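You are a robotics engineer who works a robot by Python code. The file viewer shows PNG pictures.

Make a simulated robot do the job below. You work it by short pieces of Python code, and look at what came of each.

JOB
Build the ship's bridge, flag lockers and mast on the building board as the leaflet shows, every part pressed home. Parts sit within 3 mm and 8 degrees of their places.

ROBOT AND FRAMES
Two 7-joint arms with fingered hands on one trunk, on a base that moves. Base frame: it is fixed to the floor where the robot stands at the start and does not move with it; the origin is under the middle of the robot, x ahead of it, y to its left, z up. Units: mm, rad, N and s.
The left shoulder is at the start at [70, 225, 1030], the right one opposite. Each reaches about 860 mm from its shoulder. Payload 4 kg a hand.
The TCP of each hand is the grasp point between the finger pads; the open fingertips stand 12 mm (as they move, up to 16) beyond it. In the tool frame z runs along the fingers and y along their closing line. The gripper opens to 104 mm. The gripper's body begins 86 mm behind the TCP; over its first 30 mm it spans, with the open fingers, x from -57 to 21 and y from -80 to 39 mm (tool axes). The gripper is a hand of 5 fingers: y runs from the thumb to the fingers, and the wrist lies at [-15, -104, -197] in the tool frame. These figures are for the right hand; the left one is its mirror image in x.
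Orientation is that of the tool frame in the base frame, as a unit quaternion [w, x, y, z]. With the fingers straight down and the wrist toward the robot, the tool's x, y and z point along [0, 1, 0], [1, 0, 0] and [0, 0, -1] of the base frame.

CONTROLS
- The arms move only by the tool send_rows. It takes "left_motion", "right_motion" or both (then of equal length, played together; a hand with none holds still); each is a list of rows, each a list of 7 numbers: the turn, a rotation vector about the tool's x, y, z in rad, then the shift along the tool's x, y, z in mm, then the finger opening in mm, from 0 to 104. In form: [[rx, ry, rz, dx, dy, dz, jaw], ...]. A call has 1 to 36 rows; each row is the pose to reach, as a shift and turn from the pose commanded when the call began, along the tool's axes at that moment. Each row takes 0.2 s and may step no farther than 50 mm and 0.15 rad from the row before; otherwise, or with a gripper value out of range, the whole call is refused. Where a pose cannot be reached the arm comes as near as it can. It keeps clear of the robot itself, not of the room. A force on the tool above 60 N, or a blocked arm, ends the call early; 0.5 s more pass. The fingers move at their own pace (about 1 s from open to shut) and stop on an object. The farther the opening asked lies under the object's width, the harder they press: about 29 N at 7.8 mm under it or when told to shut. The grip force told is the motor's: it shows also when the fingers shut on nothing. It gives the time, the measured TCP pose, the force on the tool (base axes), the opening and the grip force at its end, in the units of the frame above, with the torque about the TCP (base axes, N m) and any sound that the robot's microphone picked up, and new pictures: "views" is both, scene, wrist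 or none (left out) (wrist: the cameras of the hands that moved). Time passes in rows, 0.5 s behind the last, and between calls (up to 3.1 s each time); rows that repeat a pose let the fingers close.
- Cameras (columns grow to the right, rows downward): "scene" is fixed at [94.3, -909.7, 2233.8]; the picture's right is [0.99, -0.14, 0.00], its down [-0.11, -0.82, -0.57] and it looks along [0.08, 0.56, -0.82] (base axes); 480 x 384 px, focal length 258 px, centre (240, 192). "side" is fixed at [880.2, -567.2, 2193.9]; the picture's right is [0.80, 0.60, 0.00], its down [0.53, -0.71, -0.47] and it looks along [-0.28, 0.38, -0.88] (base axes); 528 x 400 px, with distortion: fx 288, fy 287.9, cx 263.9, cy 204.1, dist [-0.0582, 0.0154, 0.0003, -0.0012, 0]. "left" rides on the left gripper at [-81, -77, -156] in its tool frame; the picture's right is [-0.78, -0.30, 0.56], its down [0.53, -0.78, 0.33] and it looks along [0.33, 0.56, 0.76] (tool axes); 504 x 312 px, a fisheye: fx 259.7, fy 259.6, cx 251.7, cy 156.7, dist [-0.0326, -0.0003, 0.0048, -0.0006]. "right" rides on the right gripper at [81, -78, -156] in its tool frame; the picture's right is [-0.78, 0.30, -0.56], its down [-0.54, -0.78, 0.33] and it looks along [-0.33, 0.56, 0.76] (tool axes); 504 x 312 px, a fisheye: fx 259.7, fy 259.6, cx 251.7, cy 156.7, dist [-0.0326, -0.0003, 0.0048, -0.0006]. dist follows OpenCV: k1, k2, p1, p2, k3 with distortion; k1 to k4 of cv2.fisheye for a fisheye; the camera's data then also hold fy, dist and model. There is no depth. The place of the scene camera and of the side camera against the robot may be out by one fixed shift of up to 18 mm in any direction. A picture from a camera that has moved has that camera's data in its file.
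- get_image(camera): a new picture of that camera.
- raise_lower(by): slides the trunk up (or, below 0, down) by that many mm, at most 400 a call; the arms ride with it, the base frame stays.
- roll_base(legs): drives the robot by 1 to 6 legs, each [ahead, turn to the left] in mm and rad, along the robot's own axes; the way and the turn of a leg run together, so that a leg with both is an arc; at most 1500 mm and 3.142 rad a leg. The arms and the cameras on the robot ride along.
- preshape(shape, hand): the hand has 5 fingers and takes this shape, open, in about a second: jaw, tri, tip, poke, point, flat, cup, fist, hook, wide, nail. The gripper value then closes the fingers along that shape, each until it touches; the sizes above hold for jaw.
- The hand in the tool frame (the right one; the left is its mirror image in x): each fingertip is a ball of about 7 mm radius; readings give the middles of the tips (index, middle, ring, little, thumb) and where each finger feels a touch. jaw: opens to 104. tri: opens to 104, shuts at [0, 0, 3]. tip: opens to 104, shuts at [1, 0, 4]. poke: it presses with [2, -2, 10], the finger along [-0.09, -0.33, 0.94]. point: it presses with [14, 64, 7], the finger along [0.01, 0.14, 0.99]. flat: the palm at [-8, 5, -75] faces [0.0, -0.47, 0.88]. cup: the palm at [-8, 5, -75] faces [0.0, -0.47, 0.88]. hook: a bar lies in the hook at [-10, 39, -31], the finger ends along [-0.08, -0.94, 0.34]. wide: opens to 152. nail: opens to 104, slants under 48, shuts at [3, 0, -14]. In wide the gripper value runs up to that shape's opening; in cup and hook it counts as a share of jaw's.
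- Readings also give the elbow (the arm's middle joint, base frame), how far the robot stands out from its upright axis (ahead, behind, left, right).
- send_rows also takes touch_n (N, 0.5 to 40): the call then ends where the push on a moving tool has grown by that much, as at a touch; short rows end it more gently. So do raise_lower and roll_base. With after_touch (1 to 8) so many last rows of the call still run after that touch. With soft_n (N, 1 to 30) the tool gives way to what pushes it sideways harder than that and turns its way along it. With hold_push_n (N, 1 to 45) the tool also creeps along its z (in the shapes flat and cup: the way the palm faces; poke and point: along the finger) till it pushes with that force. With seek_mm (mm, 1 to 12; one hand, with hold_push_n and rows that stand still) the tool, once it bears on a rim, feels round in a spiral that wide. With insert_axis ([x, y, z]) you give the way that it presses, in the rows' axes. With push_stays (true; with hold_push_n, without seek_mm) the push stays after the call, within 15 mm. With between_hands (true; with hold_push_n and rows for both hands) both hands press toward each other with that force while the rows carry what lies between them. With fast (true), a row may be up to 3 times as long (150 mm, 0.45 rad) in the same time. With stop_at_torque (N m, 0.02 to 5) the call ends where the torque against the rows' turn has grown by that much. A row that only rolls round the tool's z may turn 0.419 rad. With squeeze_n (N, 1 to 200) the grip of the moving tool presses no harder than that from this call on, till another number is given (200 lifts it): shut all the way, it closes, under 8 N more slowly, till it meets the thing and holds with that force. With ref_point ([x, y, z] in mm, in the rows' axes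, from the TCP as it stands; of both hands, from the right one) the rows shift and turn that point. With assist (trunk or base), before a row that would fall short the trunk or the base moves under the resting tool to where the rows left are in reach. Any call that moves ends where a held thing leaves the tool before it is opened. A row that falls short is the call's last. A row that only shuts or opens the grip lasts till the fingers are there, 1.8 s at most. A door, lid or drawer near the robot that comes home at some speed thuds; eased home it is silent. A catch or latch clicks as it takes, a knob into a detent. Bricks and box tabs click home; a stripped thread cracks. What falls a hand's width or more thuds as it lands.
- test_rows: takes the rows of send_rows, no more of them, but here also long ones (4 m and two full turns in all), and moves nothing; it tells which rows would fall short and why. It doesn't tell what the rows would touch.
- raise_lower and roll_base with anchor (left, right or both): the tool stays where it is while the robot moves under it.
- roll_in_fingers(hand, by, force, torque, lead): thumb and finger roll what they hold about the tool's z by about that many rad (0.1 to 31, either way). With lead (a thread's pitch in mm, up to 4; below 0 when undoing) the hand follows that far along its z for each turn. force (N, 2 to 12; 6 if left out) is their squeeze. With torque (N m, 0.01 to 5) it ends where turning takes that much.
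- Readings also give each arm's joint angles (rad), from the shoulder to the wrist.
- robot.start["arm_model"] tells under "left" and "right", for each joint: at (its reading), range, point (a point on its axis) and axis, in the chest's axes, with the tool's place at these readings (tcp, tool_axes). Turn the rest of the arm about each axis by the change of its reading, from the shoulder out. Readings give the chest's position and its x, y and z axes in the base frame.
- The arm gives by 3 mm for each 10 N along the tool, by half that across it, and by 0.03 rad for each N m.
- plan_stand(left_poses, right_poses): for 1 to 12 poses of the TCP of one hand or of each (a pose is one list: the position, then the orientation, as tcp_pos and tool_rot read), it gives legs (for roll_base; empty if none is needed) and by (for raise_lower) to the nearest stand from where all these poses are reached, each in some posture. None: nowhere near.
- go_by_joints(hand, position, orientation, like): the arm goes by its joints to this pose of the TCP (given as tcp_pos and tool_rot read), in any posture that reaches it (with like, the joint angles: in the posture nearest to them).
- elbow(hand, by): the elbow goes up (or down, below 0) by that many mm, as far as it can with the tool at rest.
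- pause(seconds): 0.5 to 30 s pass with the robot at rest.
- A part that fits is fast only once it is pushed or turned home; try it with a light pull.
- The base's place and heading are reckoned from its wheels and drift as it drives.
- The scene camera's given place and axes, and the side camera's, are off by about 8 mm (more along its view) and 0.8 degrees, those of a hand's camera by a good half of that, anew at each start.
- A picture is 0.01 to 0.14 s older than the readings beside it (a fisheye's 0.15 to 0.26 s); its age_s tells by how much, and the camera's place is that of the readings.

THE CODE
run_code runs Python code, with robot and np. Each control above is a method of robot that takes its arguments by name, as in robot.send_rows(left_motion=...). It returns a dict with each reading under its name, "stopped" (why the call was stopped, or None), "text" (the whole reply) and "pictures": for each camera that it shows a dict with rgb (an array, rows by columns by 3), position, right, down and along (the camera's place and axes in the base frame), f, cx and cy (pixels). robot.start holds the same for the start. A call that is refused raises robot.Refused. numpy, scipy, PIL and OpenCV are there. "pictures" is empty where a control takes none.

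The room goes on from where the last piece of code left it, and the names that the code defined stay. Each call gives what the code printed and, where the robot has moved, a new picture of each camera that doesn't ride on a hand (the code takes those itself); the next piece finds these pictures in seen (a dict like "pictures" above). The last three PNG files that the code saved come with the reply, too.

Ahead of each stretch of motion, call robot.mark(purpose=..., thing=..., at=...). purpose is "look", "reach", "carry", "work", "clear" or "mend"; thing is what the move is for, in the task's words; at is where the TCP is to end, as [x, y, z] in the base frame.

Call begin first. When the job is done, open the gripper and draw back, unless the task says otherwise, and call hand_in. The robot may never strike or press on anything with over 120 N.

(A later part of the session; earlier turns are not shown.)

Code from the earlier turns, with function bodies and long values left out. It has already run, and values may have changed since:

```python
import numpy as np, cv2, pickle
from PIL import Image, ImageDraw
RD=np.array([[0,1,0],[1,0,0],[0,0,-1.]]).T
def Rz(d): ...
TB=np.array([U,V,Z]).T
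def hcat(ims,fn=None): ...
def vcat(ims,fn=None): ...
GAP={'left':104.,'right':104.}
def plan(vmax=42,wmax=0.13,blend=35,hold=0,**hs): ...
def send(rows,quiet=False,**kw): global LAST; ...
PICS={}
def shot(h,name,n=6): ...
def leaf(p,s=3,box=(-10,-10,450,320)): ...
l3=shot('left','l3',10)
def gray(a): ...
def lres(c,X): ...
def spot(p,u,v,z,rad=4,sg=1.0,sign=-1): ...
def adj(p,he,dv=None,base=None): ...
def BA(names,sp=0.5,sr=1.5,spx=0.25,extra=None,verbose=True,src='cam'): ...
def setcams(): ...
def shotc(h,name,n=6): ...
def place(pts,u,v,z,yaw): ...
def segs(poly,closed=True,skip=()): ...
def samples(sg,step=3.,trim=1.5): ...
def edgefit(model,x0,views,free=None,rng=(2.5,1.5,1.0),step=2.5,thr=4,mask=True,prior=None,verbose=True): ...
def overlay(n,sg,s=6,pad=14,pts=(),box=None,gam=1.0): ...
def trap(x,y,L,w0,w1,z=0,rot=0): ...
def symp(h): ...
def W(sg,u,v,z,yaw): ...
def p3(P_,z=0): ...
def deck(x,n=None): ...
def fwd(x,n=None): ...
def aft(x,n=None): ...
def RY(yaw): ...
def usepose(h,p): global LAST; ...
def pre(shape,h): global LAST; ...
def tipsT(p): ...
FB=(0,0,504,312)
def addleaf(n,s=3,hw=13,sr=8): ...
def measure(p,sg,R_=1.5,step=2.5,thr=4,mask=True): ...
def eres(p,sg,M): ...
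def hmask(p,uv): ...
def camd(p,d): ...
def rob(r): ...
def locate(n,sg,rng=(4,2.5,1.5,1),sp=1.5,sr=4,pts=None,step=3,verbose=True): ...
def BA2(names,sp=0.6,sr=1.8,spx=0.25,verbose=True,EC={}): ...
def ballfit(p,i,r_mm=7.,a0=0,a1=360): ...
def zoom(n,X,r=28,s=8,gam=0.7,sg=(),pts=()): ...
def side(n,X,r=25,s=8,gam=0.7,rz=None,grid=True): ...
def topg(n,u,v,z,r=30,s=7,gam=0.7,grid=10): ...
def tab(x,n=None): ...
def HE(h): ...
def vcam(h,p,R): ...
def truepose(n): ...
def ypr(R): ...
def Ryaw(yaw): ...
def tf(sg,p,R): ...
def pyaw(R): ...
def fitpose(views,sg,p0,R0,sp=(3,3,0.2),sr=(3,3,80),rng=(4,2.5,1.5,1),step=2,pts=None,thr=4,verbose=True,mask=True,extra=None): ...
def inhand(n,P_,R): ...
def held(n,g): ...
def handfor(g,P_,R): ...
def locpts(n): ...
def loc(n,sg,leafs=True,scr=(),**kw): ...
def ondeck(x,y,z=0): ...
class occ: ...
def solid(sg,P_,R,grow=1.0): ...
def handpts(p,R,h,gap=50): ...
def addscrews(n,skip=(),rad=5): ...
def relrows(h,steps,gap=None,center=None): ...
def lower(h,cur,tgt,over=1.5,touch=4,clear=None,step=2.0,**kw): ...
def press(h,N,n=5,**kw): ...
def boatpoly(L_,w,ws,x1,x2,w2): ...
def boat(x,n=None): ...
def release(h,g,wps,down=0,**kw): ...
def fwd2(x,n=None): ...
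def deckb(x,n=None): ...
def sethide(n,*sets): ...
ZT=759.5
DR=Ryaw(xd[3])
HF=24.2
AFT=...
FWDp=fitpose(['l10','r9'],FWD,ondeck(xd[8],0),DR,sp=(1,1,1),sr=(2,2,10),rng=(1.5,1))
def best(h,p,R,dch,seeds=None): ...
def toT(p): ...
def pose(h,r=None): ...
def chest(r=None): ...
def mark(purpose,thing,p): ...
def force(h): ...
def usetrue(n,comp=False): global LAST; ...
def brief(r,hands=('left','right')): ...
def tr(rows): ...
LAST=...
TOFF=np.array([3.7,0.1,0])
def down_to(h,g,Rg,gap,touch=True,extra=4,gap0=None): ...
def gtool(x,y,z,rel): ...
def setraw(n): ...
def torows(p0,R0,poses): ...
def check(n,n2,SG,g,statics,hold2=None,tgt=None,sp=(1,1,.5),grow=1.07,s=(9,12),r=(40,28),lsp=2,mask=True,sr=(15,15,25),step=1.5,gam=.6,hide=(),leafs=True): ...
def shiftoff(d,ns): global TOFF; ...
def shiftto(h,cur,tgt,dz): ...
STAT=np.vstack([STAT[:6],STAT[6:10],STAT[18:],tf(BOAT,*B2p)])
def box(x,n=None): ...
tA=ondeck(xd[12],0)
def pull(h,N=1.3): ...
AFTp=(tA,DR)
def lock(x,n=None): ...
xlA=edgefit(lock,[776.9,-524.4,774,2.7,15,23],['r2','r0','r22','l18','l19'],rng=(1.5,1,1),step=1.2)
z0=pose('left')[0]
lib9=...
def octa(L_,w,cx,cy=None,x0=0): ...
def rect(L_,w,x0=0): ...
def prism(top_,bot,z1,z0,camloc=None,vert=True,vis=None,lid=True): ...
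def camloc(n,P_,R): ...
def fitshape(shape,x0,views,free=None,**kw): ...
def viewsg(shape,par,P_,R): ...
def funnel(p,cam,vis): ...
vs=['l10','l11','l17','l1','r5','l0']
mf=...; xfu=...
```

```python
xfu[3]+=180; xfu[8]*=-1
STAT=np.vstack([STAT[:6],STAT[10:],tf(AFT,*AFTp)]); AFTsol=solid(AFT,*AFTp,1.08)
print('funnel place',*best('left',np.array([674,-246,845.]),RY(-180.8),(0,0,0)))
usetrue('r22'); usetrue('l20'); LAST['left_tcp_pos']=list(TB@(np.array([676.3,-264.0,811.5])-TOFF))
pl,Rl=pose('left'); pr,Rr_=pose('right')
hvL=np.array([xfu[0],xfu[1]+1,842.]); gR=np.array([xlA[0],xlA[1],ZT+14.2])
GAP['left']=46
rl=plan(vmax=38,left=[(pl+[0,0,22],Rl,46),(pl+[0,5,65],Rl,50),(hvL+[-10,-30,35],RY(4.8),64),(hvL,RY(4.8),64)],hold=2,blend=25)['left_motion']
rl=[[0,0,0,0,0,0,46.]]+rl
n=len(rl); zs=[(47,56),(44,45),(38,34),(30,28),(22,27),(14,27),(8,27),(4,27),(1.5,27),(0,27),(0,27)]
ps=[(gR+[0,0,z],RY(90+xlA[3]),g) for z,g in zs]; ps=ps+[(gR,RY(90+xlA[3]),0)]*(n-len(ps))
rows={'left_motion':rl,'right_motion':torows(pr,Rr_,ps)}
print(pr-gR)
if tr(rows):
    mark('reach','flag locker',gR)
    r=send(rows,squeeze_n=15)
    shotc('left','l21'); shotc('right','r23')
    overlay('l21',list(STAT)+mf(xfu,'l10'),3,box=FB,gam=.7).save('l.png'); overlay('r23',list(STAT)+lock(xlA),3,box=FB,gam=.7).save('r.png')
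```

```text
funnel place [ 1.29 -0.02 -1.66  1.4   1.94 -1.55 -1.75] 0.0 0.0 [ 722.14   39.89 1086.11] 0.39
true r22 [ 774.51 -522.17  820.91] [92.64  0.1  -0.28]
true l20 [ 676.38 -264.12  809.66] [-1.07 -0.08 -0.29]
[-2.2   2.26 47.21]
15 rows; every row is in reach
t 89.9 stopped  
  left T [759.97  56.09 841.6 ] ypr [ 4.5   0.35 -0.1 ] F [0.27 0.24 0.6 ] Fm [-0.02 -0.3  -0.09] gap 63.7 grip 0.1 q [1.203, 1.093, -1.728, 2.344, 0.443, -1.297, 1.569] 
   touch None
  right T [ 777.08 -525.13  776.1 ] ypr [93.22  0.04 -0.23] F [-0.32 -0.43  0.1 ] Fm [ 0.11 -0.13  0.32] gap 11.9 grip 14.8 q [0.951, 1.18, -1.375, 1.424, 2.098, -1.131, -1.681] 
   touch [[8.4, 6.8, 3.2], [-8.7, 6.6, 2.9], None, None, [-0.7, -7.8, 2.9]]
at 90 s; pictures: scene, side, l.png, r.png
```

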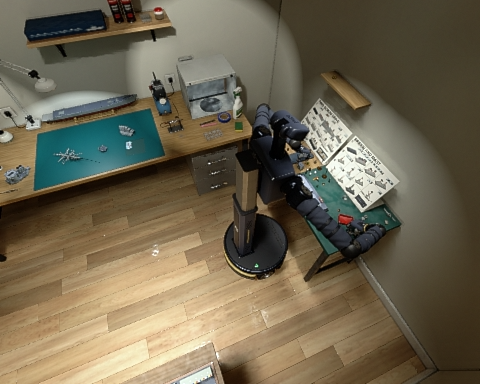

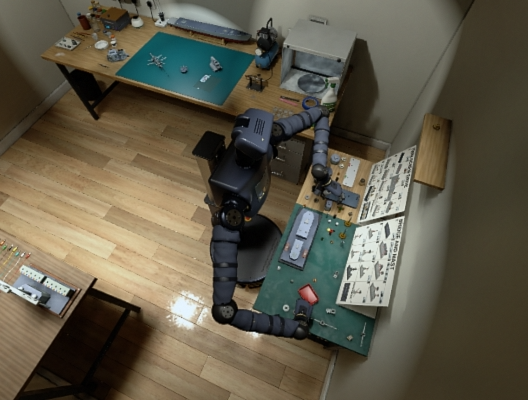

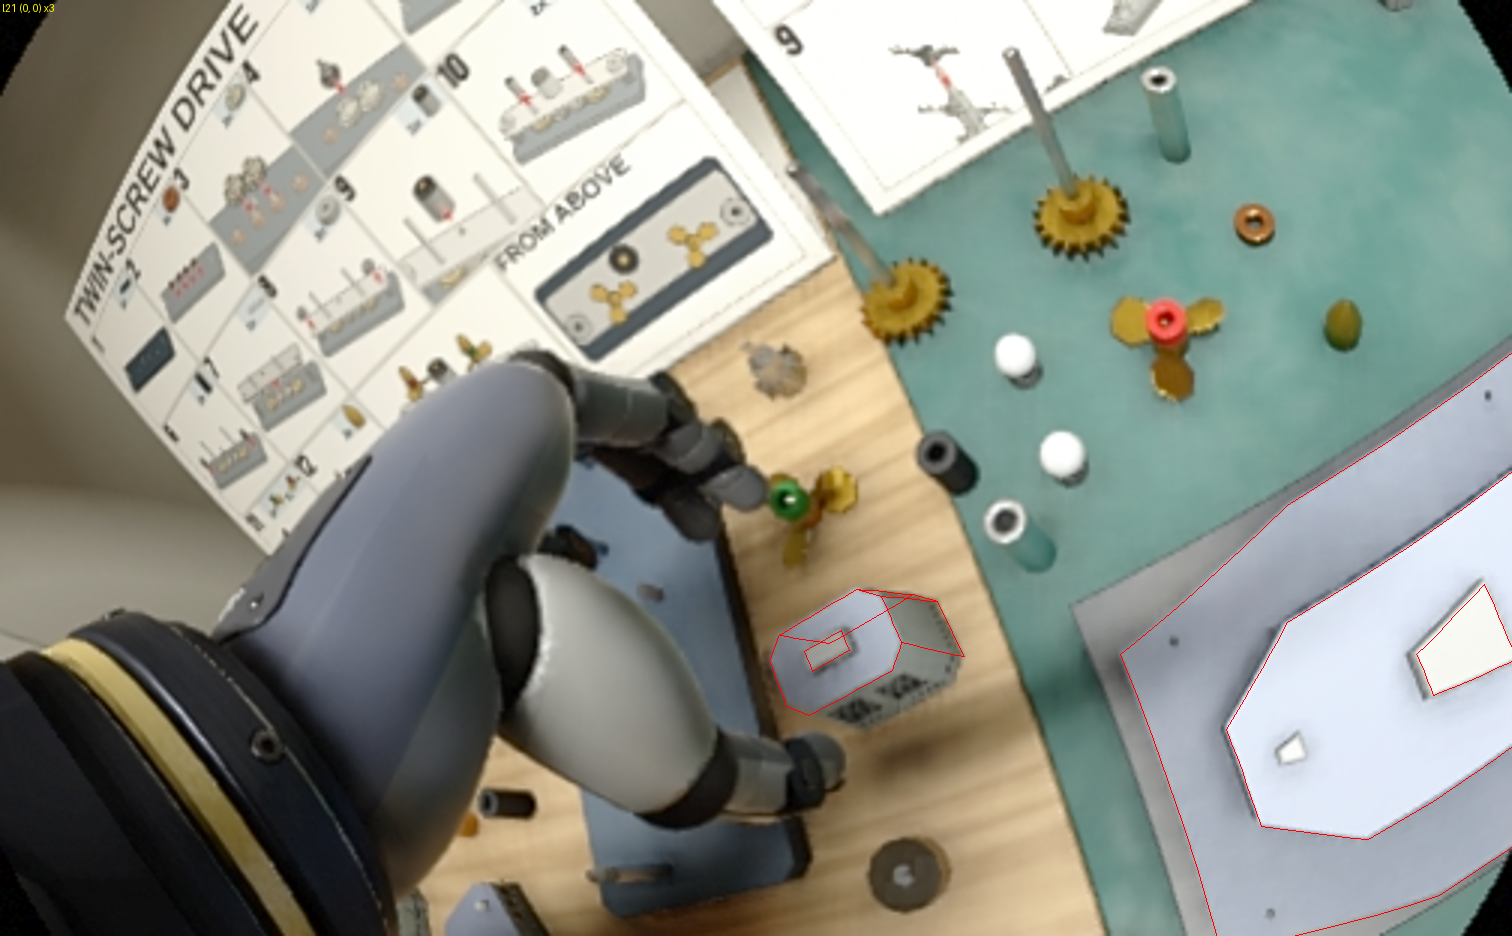

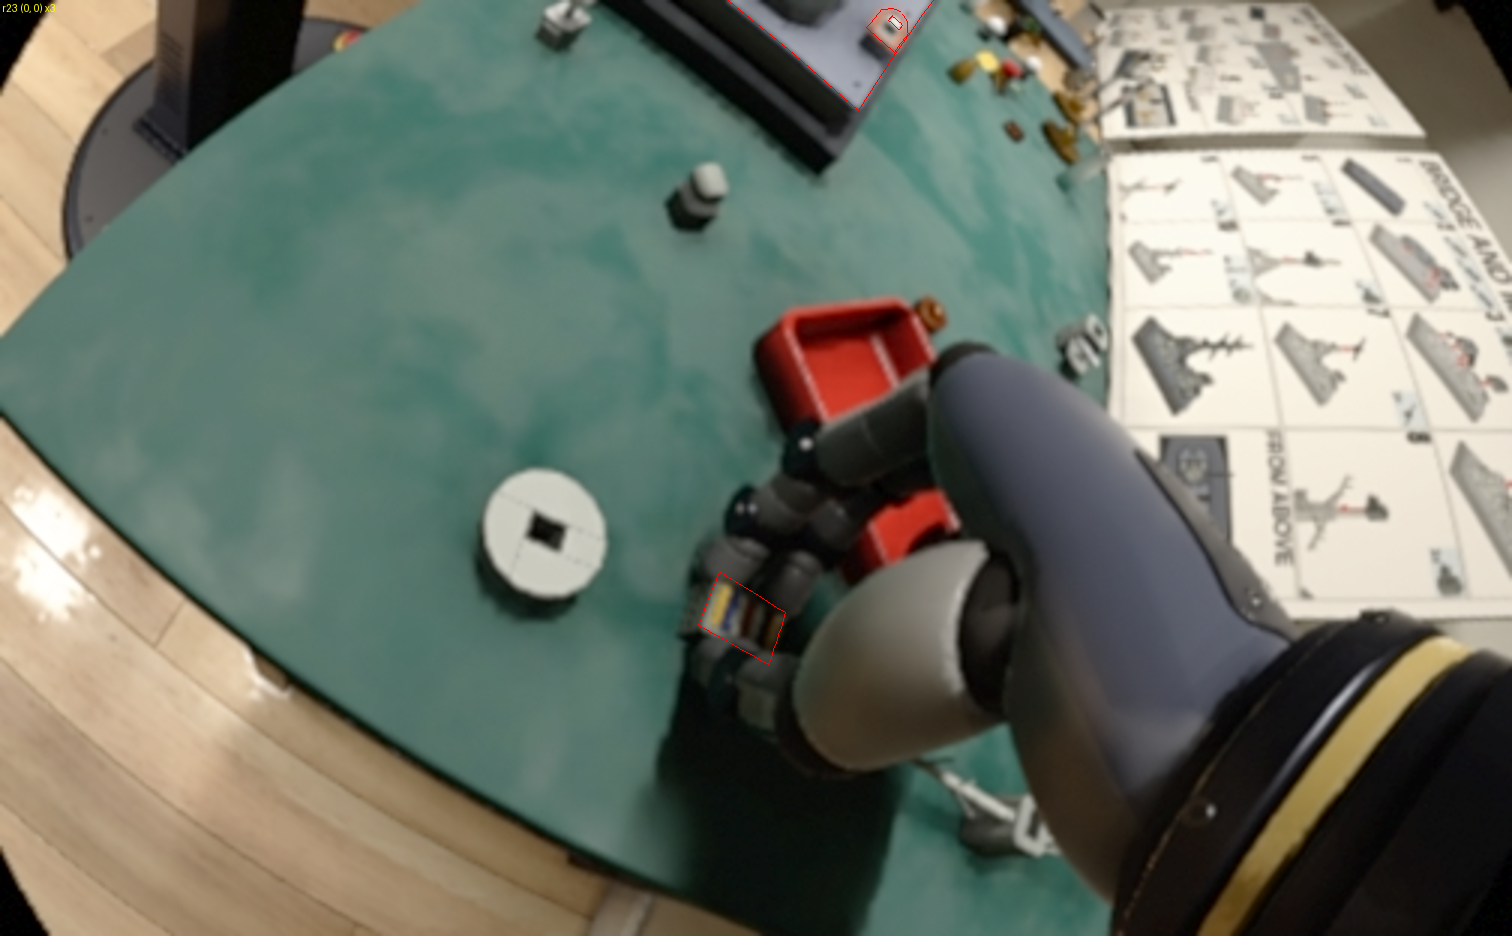

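```python
loc('l21',STAT); loc('r23',STAT)
def lockshape(p,cam,vis):
    H,a,b,sx,y1,y2,y3,y4=p
    sg,vis=prism(rect(a,b),rect(a,b),H,0,cam,vis=vis)
    for y in (y1,y2,y3,y4):
        for s_ in (1,-1): sg.append((np.array([-sx,s_*y,H+.3]),np.array([sx,s_*y,H+.3])))
    return sg,vis
xl,ml=fitshape(lockshape,np.array([776.7,-524.4,ZT,3.1,14.4,15.5,22.3,5,1.4,4.3,6.8,9.6]),['r22','l18','l19','r2'],free=[0,1,3,4,5,6,8,9,10,11],rng=(1,1,.8),step=1.2)
def keys(x,n=None):
    lx,ly,la,lb,lh,dx,dL,da,db,dh,y0,y1=x
    return [tuple(s) for s in tf(segs(p3(rect(la,lb,lx)+[0,ly+y0],HF+lh))+segs(p3(rect(la,lb,lx)+[0,-ly+y0],HF+lh))+segs(trap(dx,y1,dL,da,db,HF+dh)),*FWDp)]
xk=edgefit(keys,[-46,15.5,4,10,4.3,60,6,3,5.5,4.3,0,0],['r13','l11','l17','l21','r5','l10','l15'],rng=(1.5,1,1),step=1.2)
Pl=fitpose('r23',viewsg(lockshape,xl[4:],np.array(xl[:3]),Ryaw(xl[3])),np.array(xl[:3]),Ryaw(xl[3]),sp=(1,1.5,.2),sr=(5,5,30),rng=(1.5,1,1),step=1.2,mask=False); gLk=inhand('r23',*Pl); print(gLk[0])
Pf=fitpose('l21',viewsg(funnel,xfu[4:],np.array(xfu[:3]),Ryaw(xfu[3])),np.array(xfu[:3]),Ryaw(xfu[3]),sp=(2,2,.2),sr=(2,2,30),rng=(2,1.5,1))
kc=FWDp[0]+FWDp[1]@[-46,0,HF]
vcat([hcat([zoom('r22',xl[:3],22,9,sg=ml(xl,'r22')),zoom('l18',xl[:3],22,9,sg=ml(xl,'l18')),zoom('r23',xl[:3],22,9,.5,sg=tf(viewsg(lockshape,xl[4:],*Pl)('r23'),*Pl)),zoom('r23',xl[:3],22,9,.5)]),hcat([zoom(n,kc,25,8,1,sg=keys(xk)) for n in ['r13','l11','l17']]+[zoom('l21',FWDp[0]+FWDp[1]@[60,0,HF],25,8,1,sg=keys(xk))])],'a.png')
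```

```text
loc l21 leaf 1 screws 3 edges 194 0.11 shift [-0.14 -0.08  0.97] [-0.42  1.99 -0.13] tcp true [759.64  56.88 842.45] read [759.97  56.09 841.6 ] [760.11  57.04 841.66]
loc r23 leaf 14 screws 2 edges 40 0.1 shift [-0.66 -0.8   0.17] [ 0.75 -0.96 -2.02] tcp true [ 776.63 -524.    775.1 ] read [ 777.08 -525.13  776.1 ] [ 776.97 -523.16  774.8 ]
fit [ 777.35 -524.52  759.5     3.72   14.04   14.95   22.84    5.      1.37    4.37    7.19   10.63] n [137, 103, 68, 92] med [0.16, 0.14, 0.11, 0.13]
fit [-45.98  16.1    4.01   9.46   4.42  61.26   6.55   2.34   5.26   3.4    0.12   0.04] n [50, 47, 43, 23, 9, 23, 45] med [0.09, 0.24, 0.15, 0.15, 0.37, 0.17, 0.19]
pose [ 777.53 -524.96  759.47] ypr [ 6.5  -0.06 -0.06] d [ 0.18 -0.44 -0.03 -0.97 -1.18 48.6 ] sd [ 0.12  0.14  0.19  4.66  4.52 10.17] [(135, 0.24)]
[-0.78 -0.96 15.63]
pose [758.09  55.93 759.51] ypr [-175.06   -0.02    0.03] d [ 0.18  0.11  0.01 -0.6   0.31  1.78] sd [0.1  0.12 0.19 1.87 1.83 5.88] [(122, 0.17)]
at 90 s; pictures: a.png
```

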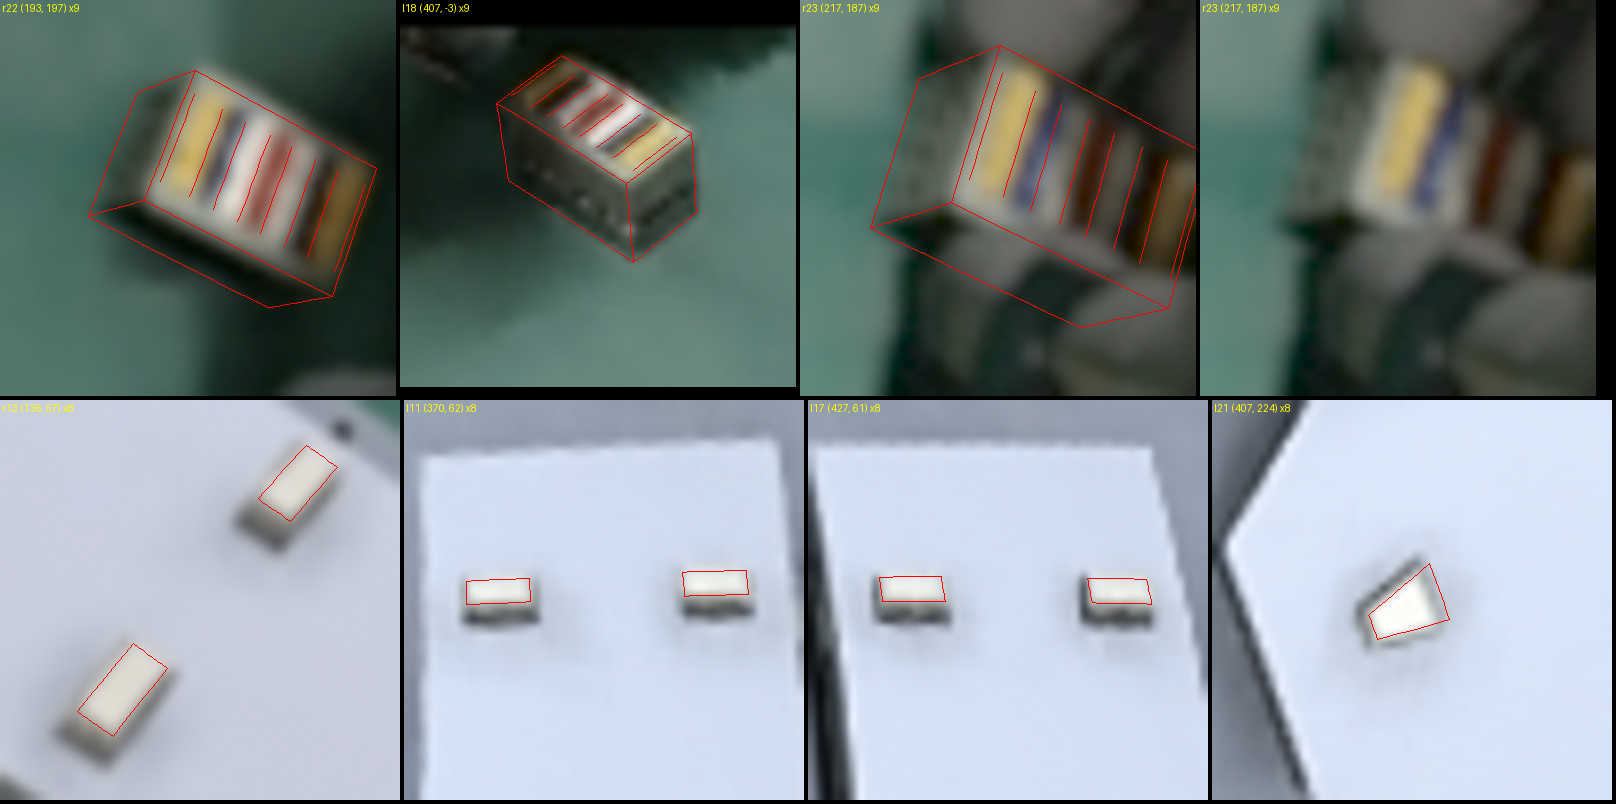

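```python
gLk=(np.array([-0.8,-0.7,15.6]),RD.T@Rz(90-89.3))
usetrue('l21')
def grasp(h,g,Rg,gap,squeeze=15,shrink=None):
    p0,R0=pose(h); H=p0[2]-g[2]; g0=GAP[h]
    zs=[H-min(8,H/4)]
    while zs[-1]>34: zs.append(zs[-1]-16)
    zs+=[z for z in (18,9,3.5,0.8) if z<zs[-1]-2]+[0]
    ps=[(g+[0,0,z],Rg,gap) for z in zs]+[(g,Rg,gap)]+[(g,Rg,0)]*2
    return send({h+'_motion':torows(p0,R0,ps)},squeeze_n=squeeze)
gL=Pf[0]+Pf[1]@[-0.5,0,29.5]
mark('reach','funnel',gL)
r=grasp('left',gL,RY(4.9),46,18)
shotc('left','l22'); loc('l22',STAT)
Pf=fitpose('l22',viewsg(funnel,xfu[4:],*Pf),*Pf,sp=(2,2,.2),sr=(10,10,30),rng=(3,2,1.5,1)); gFu=inhand('l22',*Pf); print(gFu[0])
hcat([zoom('l22',Pf[0]+[0,0,25],55,6,sg=tf(viewsg(funnel,xfu[4:],*Pf)('l22'),*Pf)),zoom('l22',Pf[0]+[0,0,25],55,6)],'a.png')
```

```text
true l21 [759.64  56.88 842.45] [ 4.41  0.37 -0.15]
t 93.1 stopped  
  left T [758.31  54.57 789.6 ] ypr [ 5.   -0.28  0.2 ] F [ 0.26 -0.18  0.4 ] Fm [-0.19  0.08 -0.06] gap 27.5 grip 17.2 q [1.086, 1.037, -1.785, 2.241, 0.271, -1.239, 1.653] 
   touch [[-8.1, 13.8, 3.6], [8.9, 13.2, 3.8], None, None, [0.2, -16.3, 3.4]]
loc l22 leaf 0 screws 1 edges 164 0.1 shift [-0.67  0.94  1.02] [-4.22  0.39  0.31] tcp true [758.23  56.4  789.23] read [758.31  54.57 789.6 ] [758.99  56.12 788.62]
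pose [754.89  55.3  759.55] ypr [-174.79   -0.52    0.44] d [-3.2  -0.63  0.04 -7.82  8.    4.76] sd [0.17 0.15 0.19 3.99 4.54 6.26] [(82, 0.16)]
[-0.75 -3.57 29.66]
at 93 s; pictures: scene, side, a.png
```

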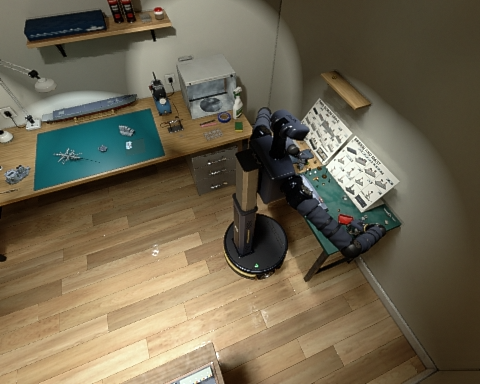

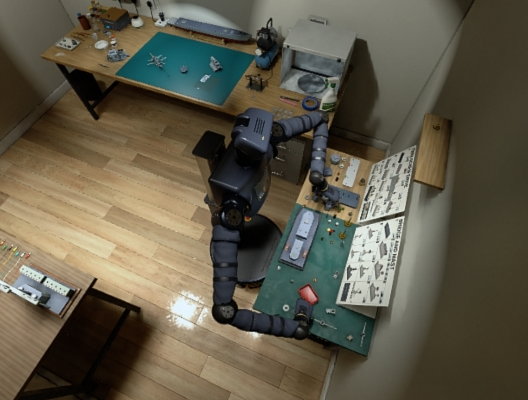

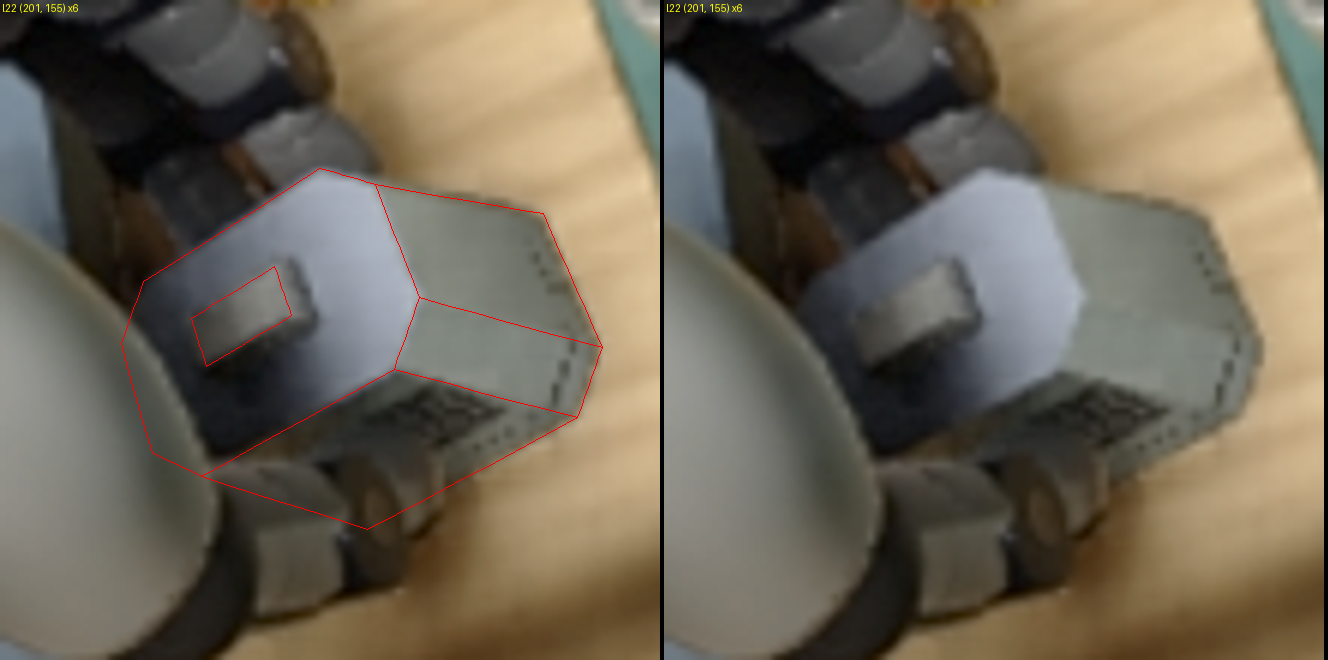

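```python
usetrue('l22'); usetrue('r23')
def onpart(Pp,x,y,z): return Pp[0]+Pp[1]@np.array([x,y,z],float)
tL1=(onpart(FWDp,-46,-16.0,HF),FWDp[1]); tL2=(onpart(FWDp,-46,16.2,HF),FWDp[1])
hp,hR=handfor(gLk,tL1[0]+[0,0,11],tL1[1]); print(hp,ypr(hR))
pl,Rl=pose('left'); pr,Rr_=pose('right')
wL=np.array([790,95,905.])
rows=plan(vmax=38,left=[(pl+[0,0,75],Rl,0),(wL,RY(-55),0)],right=[(pr+[0,0,20],Rr_,0),(pr+[-5,15,85],Rr_,0),(hp+[0,0,25],hR,0),(hp,hR,0)],hold=2,blend=25)
if tr(rows):
    mark('carry','flag locker',hp)
    r=send(rows)
    shotc('right','r24'); shotc('left','l23')
    overlay('r24',list(STAT)+keys(xk),3,box=FB,gam=.7).save('r.png'); overlay('l23',list(STAT),3,box=FB,gam=.7).save('l.png')
    LOCK=np.array(lockshape(xl[4:],camloc('r24',*held('r24',gLk)),None)[0])
    P_=check('r24',None,LOCK,gLk,STAT,None,tL1,sp=(.7,.7,.3),sr=(10,10,12),s=(11,),r=(24,),step=1.2,mask=False,hide=[])
```

```text
true l22 [758.23  56.4  789.23] [ 4.98 -0.29 -0.11]
true r23 [ 776.63 -524.    775.1 ] [93.16  0.18 -0.26]
[ 690.94 -157.79  844.08] [88.64  0.01  0.01]
16 rows; every row is in reach
t 96.5 stopped  
  left T [791.02  94.49 906.7 ] ypr [-54.89   0.15  -0.06] F [ 0.01  0.41 -0.2 ] Fm [0.02 0.04 0.26] gap 25.1 grip 17.8 q [1.468, 1.314, -1.707, 2.054, 1.607, -0.749, -0.281] 
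   touch [[-7.6, 14.7, 3.4], [8.0, 14.9, 4.7], None, None, [0.3, -17.1, 3.3]]
  right T [ 689.47 -160.3   843.3 ] ypr [88.69 -0.14  0.21] F [ 0.4  -0.42  0.6 ] Fm [ 0.29 -0.05 -0.61] gap 10.4 grip 14.8 q [1.084, 0.661, -1.518, 2.105, 1.208, -0.911, -0.15] 
   touch [[8.3, 6.7, 4.1], [-9.5, 6.8, 2.1], None, None, [-0.8, -9.1, 3.2]]
loc r24 leaf 0 screws 4 edges 313 0.14 shift [-1.02 -0.47 -0.11] [-2.76 -4.34 -1.06] tcp true [ 688.94 -159.96  842.28] read [ 689.47 -160.3   843.3 ] [ 689.18 -158.93  842.23]
held [-2.   -2.16  9.2 ]
pose [ 690.44 -161.02  826.49] ypr [-0.1   0.54  0.43] d [ 0.73 -0.35 -0.19  7.46  8.92 10.18] sd [0.18 0.17 0.28 8.32 7.6  8.94] [(124, 0.34)]
off target 1 [-1.28 -2.51  9.01] [0.45 0.53 0.56]
at 97 s; pictures: scene, side, r.png, l.png, a.png
```

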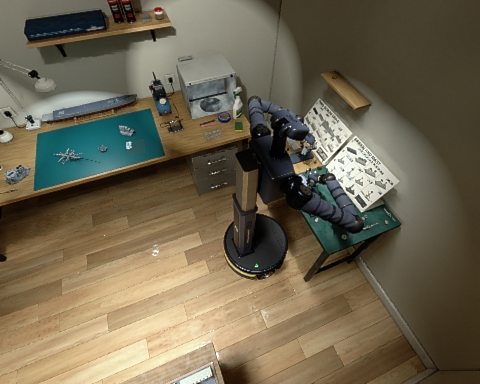

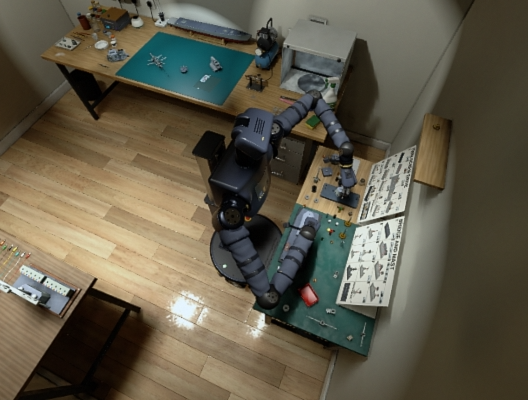

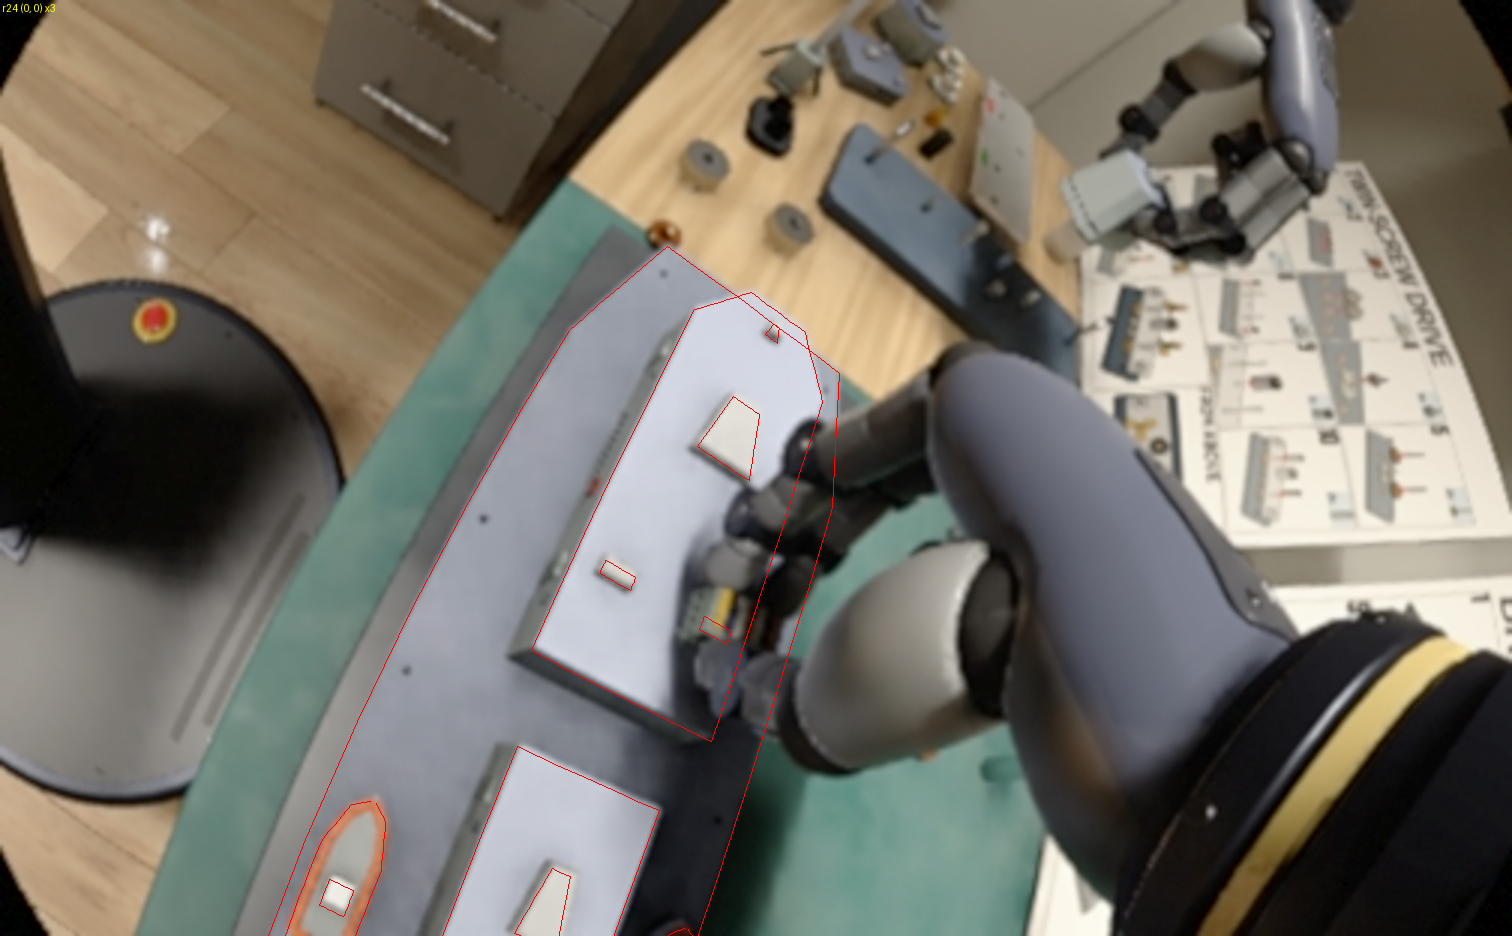

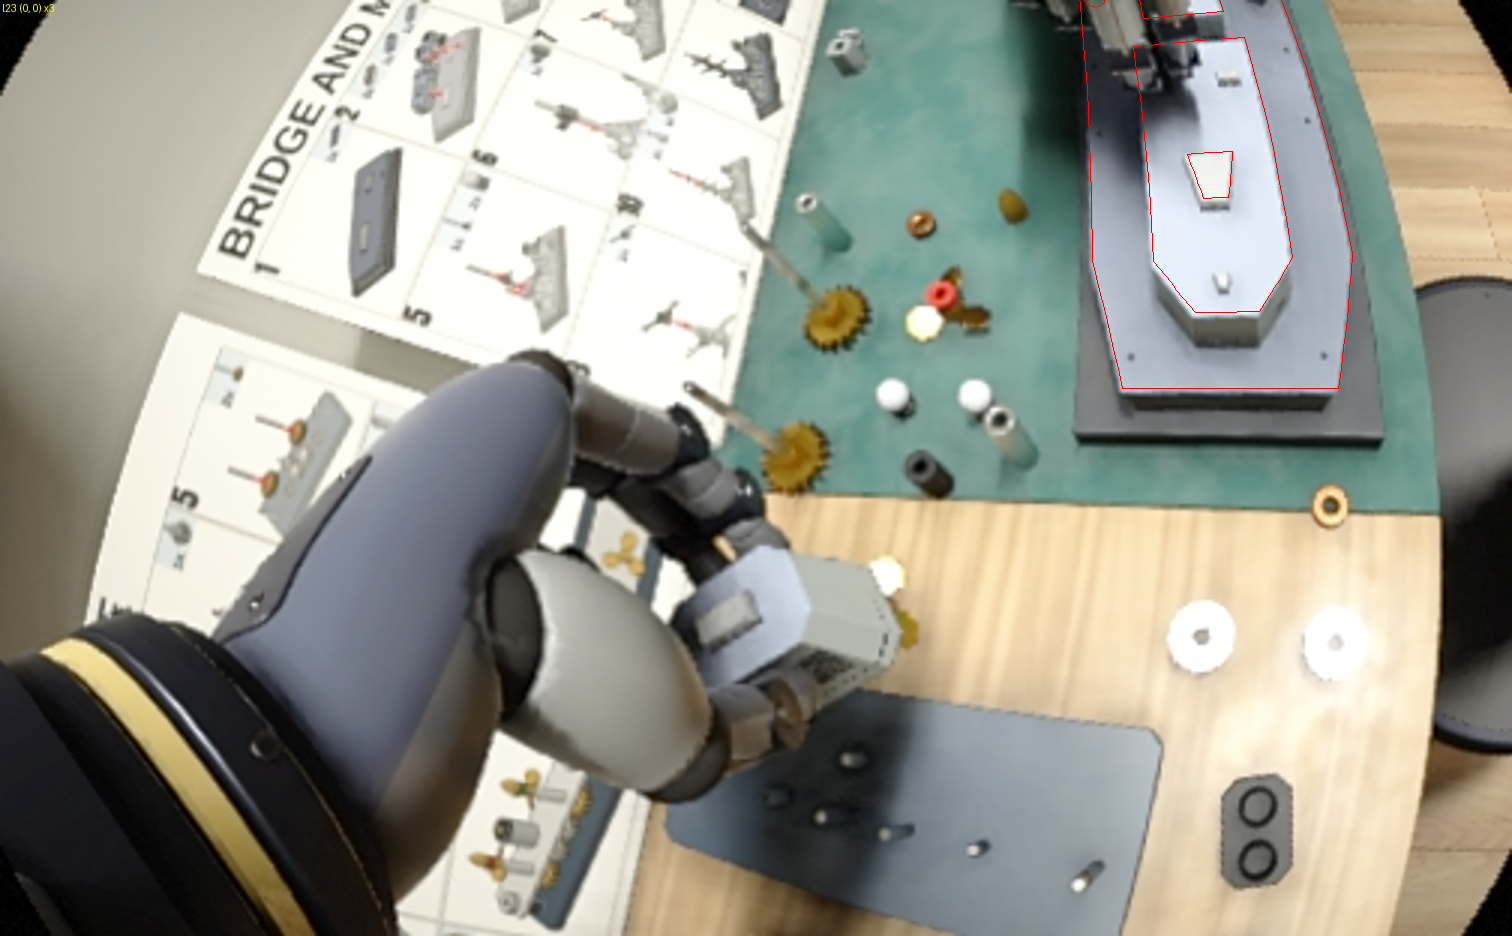

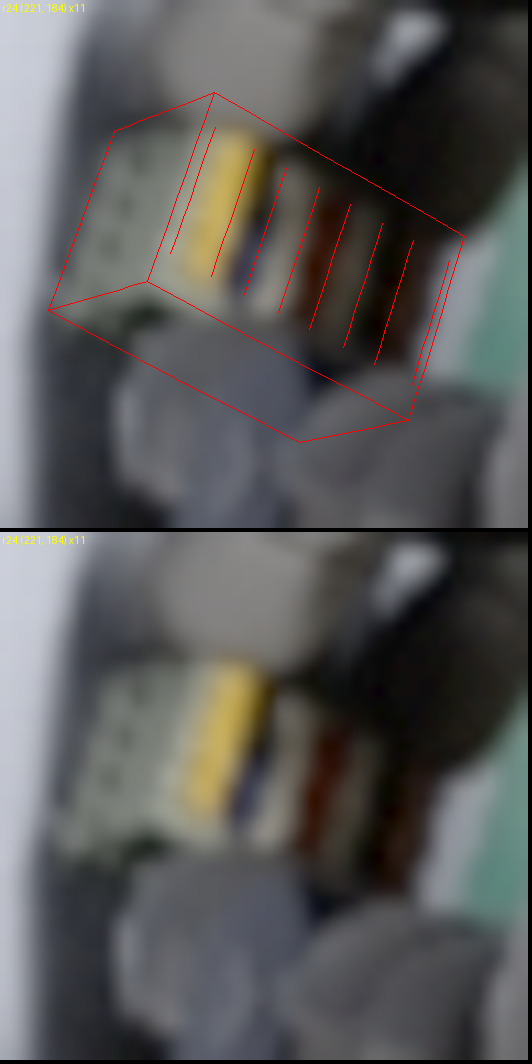

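```python
usetrue('r24')
cur=(tL1[0]+[-1.3,-3.0,9.1],Rz(0.3)@tL1[1]); gLk=inhand('r24',*cur); print(gLk[0])
mark('work','flag locker',pose('right')[0]-[0,0,9])
z0=pose('right')[0][2]
r=lower('right',cur,tL1,touch=3,clear=2,over=2.5,step=1.5); print('down',z0-pose('right')[0][2])
shotc('right','r25')
P_=check('r25',None,LOCK,gLk,STAT,None,tL1,sp=(.7,.7,.3),sr=(10,10,12),s=(11,),r=(24,),step=1.2,mask=False)
```

```text
true r24 [ 688.94 -159.96  842.28] [88.61 -0.01  0.03]
[-1.52 -1.52 15.7 ]
shift [ 1.3  3.  -9.1] turn [-0.   0.  -0.3]
t 98.6 stopped stopped in row 8 (right hand): the force on the tool changed by as much as was asked; the  
  right T [ 693.36 -157.41  839.4 ] ypr [88.69 -0.26  0.2 ] F [ 0.5  -0.45  1.  ] Fm  gap 10.1 grip 15.2 q [1.079, 0.646, -1.52, 2.08, 1.208, -0.906, -0.162] 
   touch [[7.9, 6.1, 3.9], [-8.4, 6.6, 2.2], None, None, [-1.0, -9.4, 3.6]]
down 2.8794347639169473
loc r25 leaf 0 screws 4 edges 317 0.18 shift [-3.05 -0.82  0.77] [-3.15 -1.82 -1.31] tcp true [ 692.83 -155.82  838.06] read [ 693.36 -157.41  839.4 ] [ 695.48 -154.37  837.39]
held [2.58 1.13 4.88]
pose [ 694.14 -158.15  822.18] ypr [ 0.1   0.53 -0.17] d [-0.17 -0.76 -0.18 -1.98  8.7   7.86] sd [0.18 0.17 0.28 8.29 7.27 8.1 ] [(128, 0.25)]
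off target 1 [2.41 0.36 4.7 ] [-0.15  0.53  0.76]
at 99 s; pictures: scene, side, a.png
```

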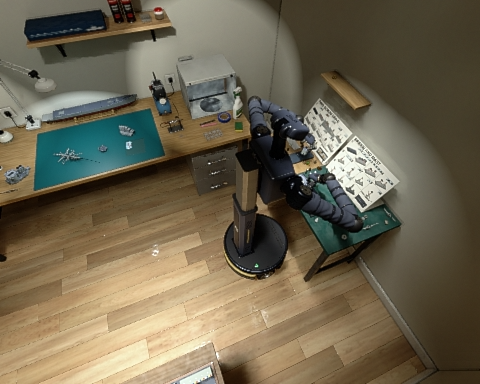

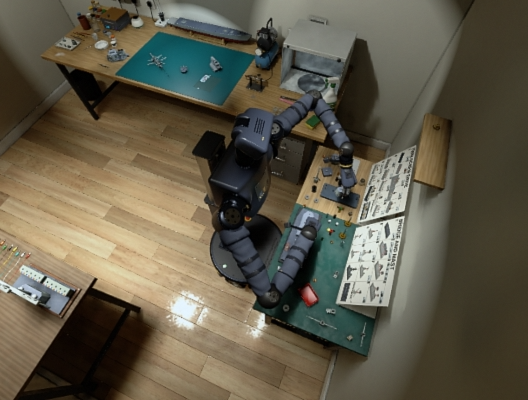

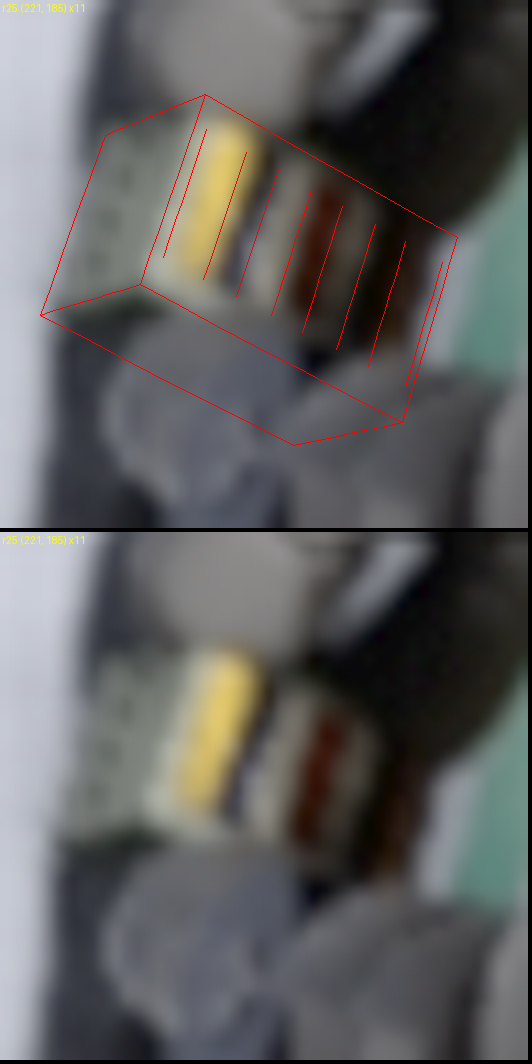

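```python
usetrue('r25'); z0=pose('right')[0][2]
d=np.array([-2.5,-0.6,0])
r=send(relrows('right',[(d*.3+[0,0,1.5],None),(d+[0,0,1.5],None)]+[(d+[0,0,-z],None) for z in (0,1.5,3,4.5,6,7.5)]),touch_n=3); print('down',z0-pose('right')[0][2])
shotc('right','r26')
P_=check('r26',None,LOCK,gLk,STAT,None,tL1,sp=(.7,.7,.3),sr=(10,10,12),s=(11,),r=(24,),step=1.2,mask=False)
```

```text
true r25 [ 692.83 -155.82  838.06] [88.62  0.03  0.05]
t 100.7 stopped stopped in row 8 (right hand): the force on the tool changed by as much as was asked; the  HEARD snap
  right T [ 690.72 -158.36  833.8 ] ypr [88.24 -0.25  0.2 ] F [ 2.68  3.   -1.2 ] Fm  gap 9.4 grip 15.0 q [1.065, 0.651, -1.524, 2.089, 1.185, -0.899, -0.147] 
   touch [[8.6, 7.2, 4.6], [-8.6, 6.4, 2.8], None, None, [-1.2, -8.1, 2.8]]
down 4.255981883783761
loc r26 leaf 0 screws 4 edges 305 0.15 shift [-1.13 -0.49 -0.38] [-4.08 -3.57 -1.12] tcp true [ 690.39 -156.74  833.35] read [ 690.72 -158.36  833.8 ] [ 690.85 -155.49  833.74]
held [0.12 0.2  0.17]
pose [ 691.62 -158.27  817.4 ] ypr [-0.42  0.09  0.18] d [-0.22  0.04 -0.25  3.18  0.58  8.07] sd [0.19 0.17 0.28 8.19 7.52 8.5 ] [(132, 0.3)]
off target 1 [-0.11  0.24 -0.08] [0.19 0.08 0.24]
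at 101 s; pictures: scene, side, a.png
```

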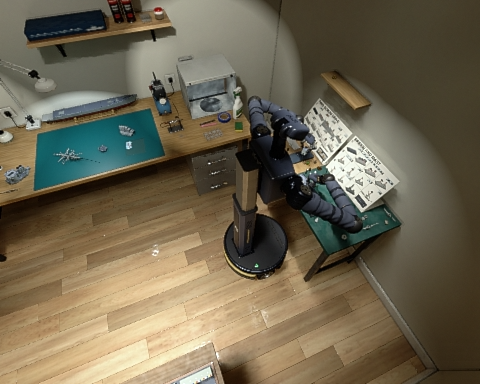

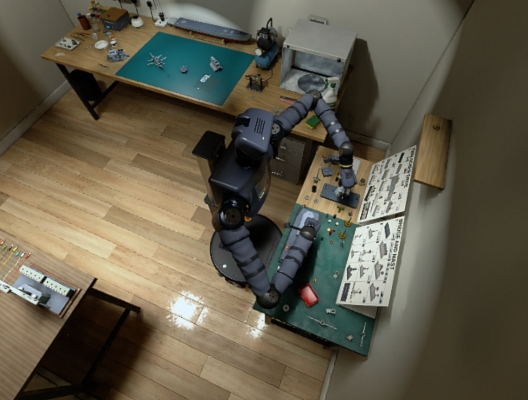

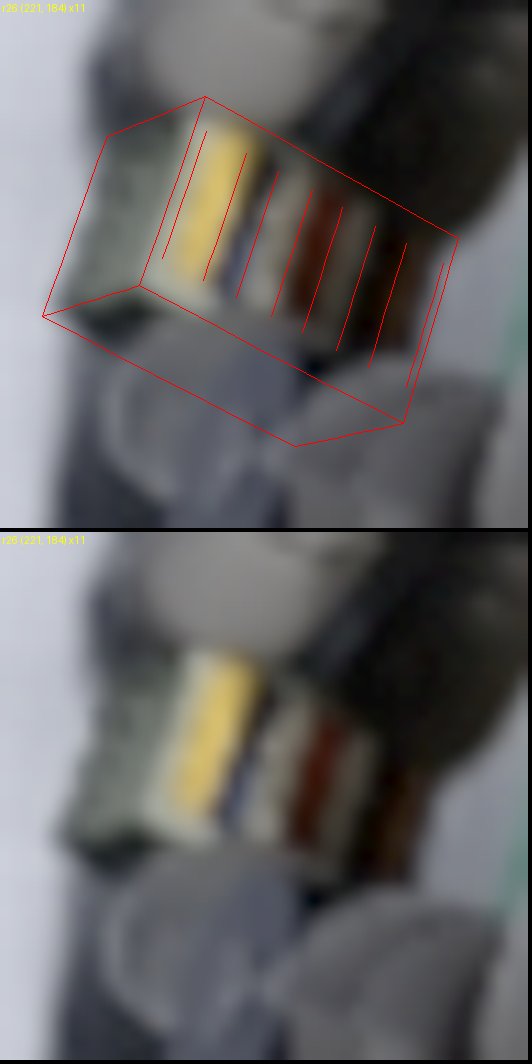

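```python
def seat(h,N=7,pullN=1.5,c=0.47):
    F=TB.T@np.array(LAST[h+'_contact_force']); z0=pose(h)[0]; l=np.r_[F[:2]*0.2,0]
    dn=max(N-F[2],0)*c; up=(F[2]+pullN)*c
    r=send(relrows(h,[(l+[0,0,z],None) for z in (-dn*.6,-dn,-dn,(up-dn)/2,up,up,up)])); print('moved',pose(h)[0]-z0); return r
seat('right')
L1p=tL1
xlB,mlB=fitshape(lambda p,c,v:prism(rect(p[1],p[2]),rect(p[1],p[2]),p[0],0,c,vis=v),np.array([1032.5,-551.5,ZT,35,14,15,22.8]),['l5','l6','l1','r2','r1'],free=[0,1,3],rng=(2,1.5,1),step=1.2)
vcat([hcat([zoom(n,xlB[:3]+[0,0,7],14,12,.6,sg=mlB(xlB,n)) for n in ['l5','l6','l1','r2','r1']]),hcat([zoom(n,[705,-412,770],20,8.4,.7) for n in ['l18','r3','r4','r19','r9']]),hcat([topg(n,705,-412,771,20,8.4,.7) for n in ['l18','r3','r4','r19','r9']])],'a.png')
```

```text
t 102.2 stopped  
  right T [ 691.14 -157.95  833.4 ] ypr [88.24 -0.25  0.2 ] F [-0.39 -0.31  3.  ] Fm [ 0.12 -0.41  1.87] gap 9.5 grip 15.3 q [1.065, 0.648, -1.524, 2.084, 1.187, -0.901, -0.15] 
   touch [[9.5, 5.7, 4.1], [-9.7, 7.2, 3.2], None, None, [-0.4, -9.2, 2.7]]
moved [ 0.42  0.4  -0.4 ]
fit [1032.9  -552.25  759.5    40.02   14.     15.     22.8 ] n [39, 24, 24, 39, 26] med [0.3, 0.19, 0.22, 0.42, 0.22]
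at 102 s; pictures: scene, side, a.png
```

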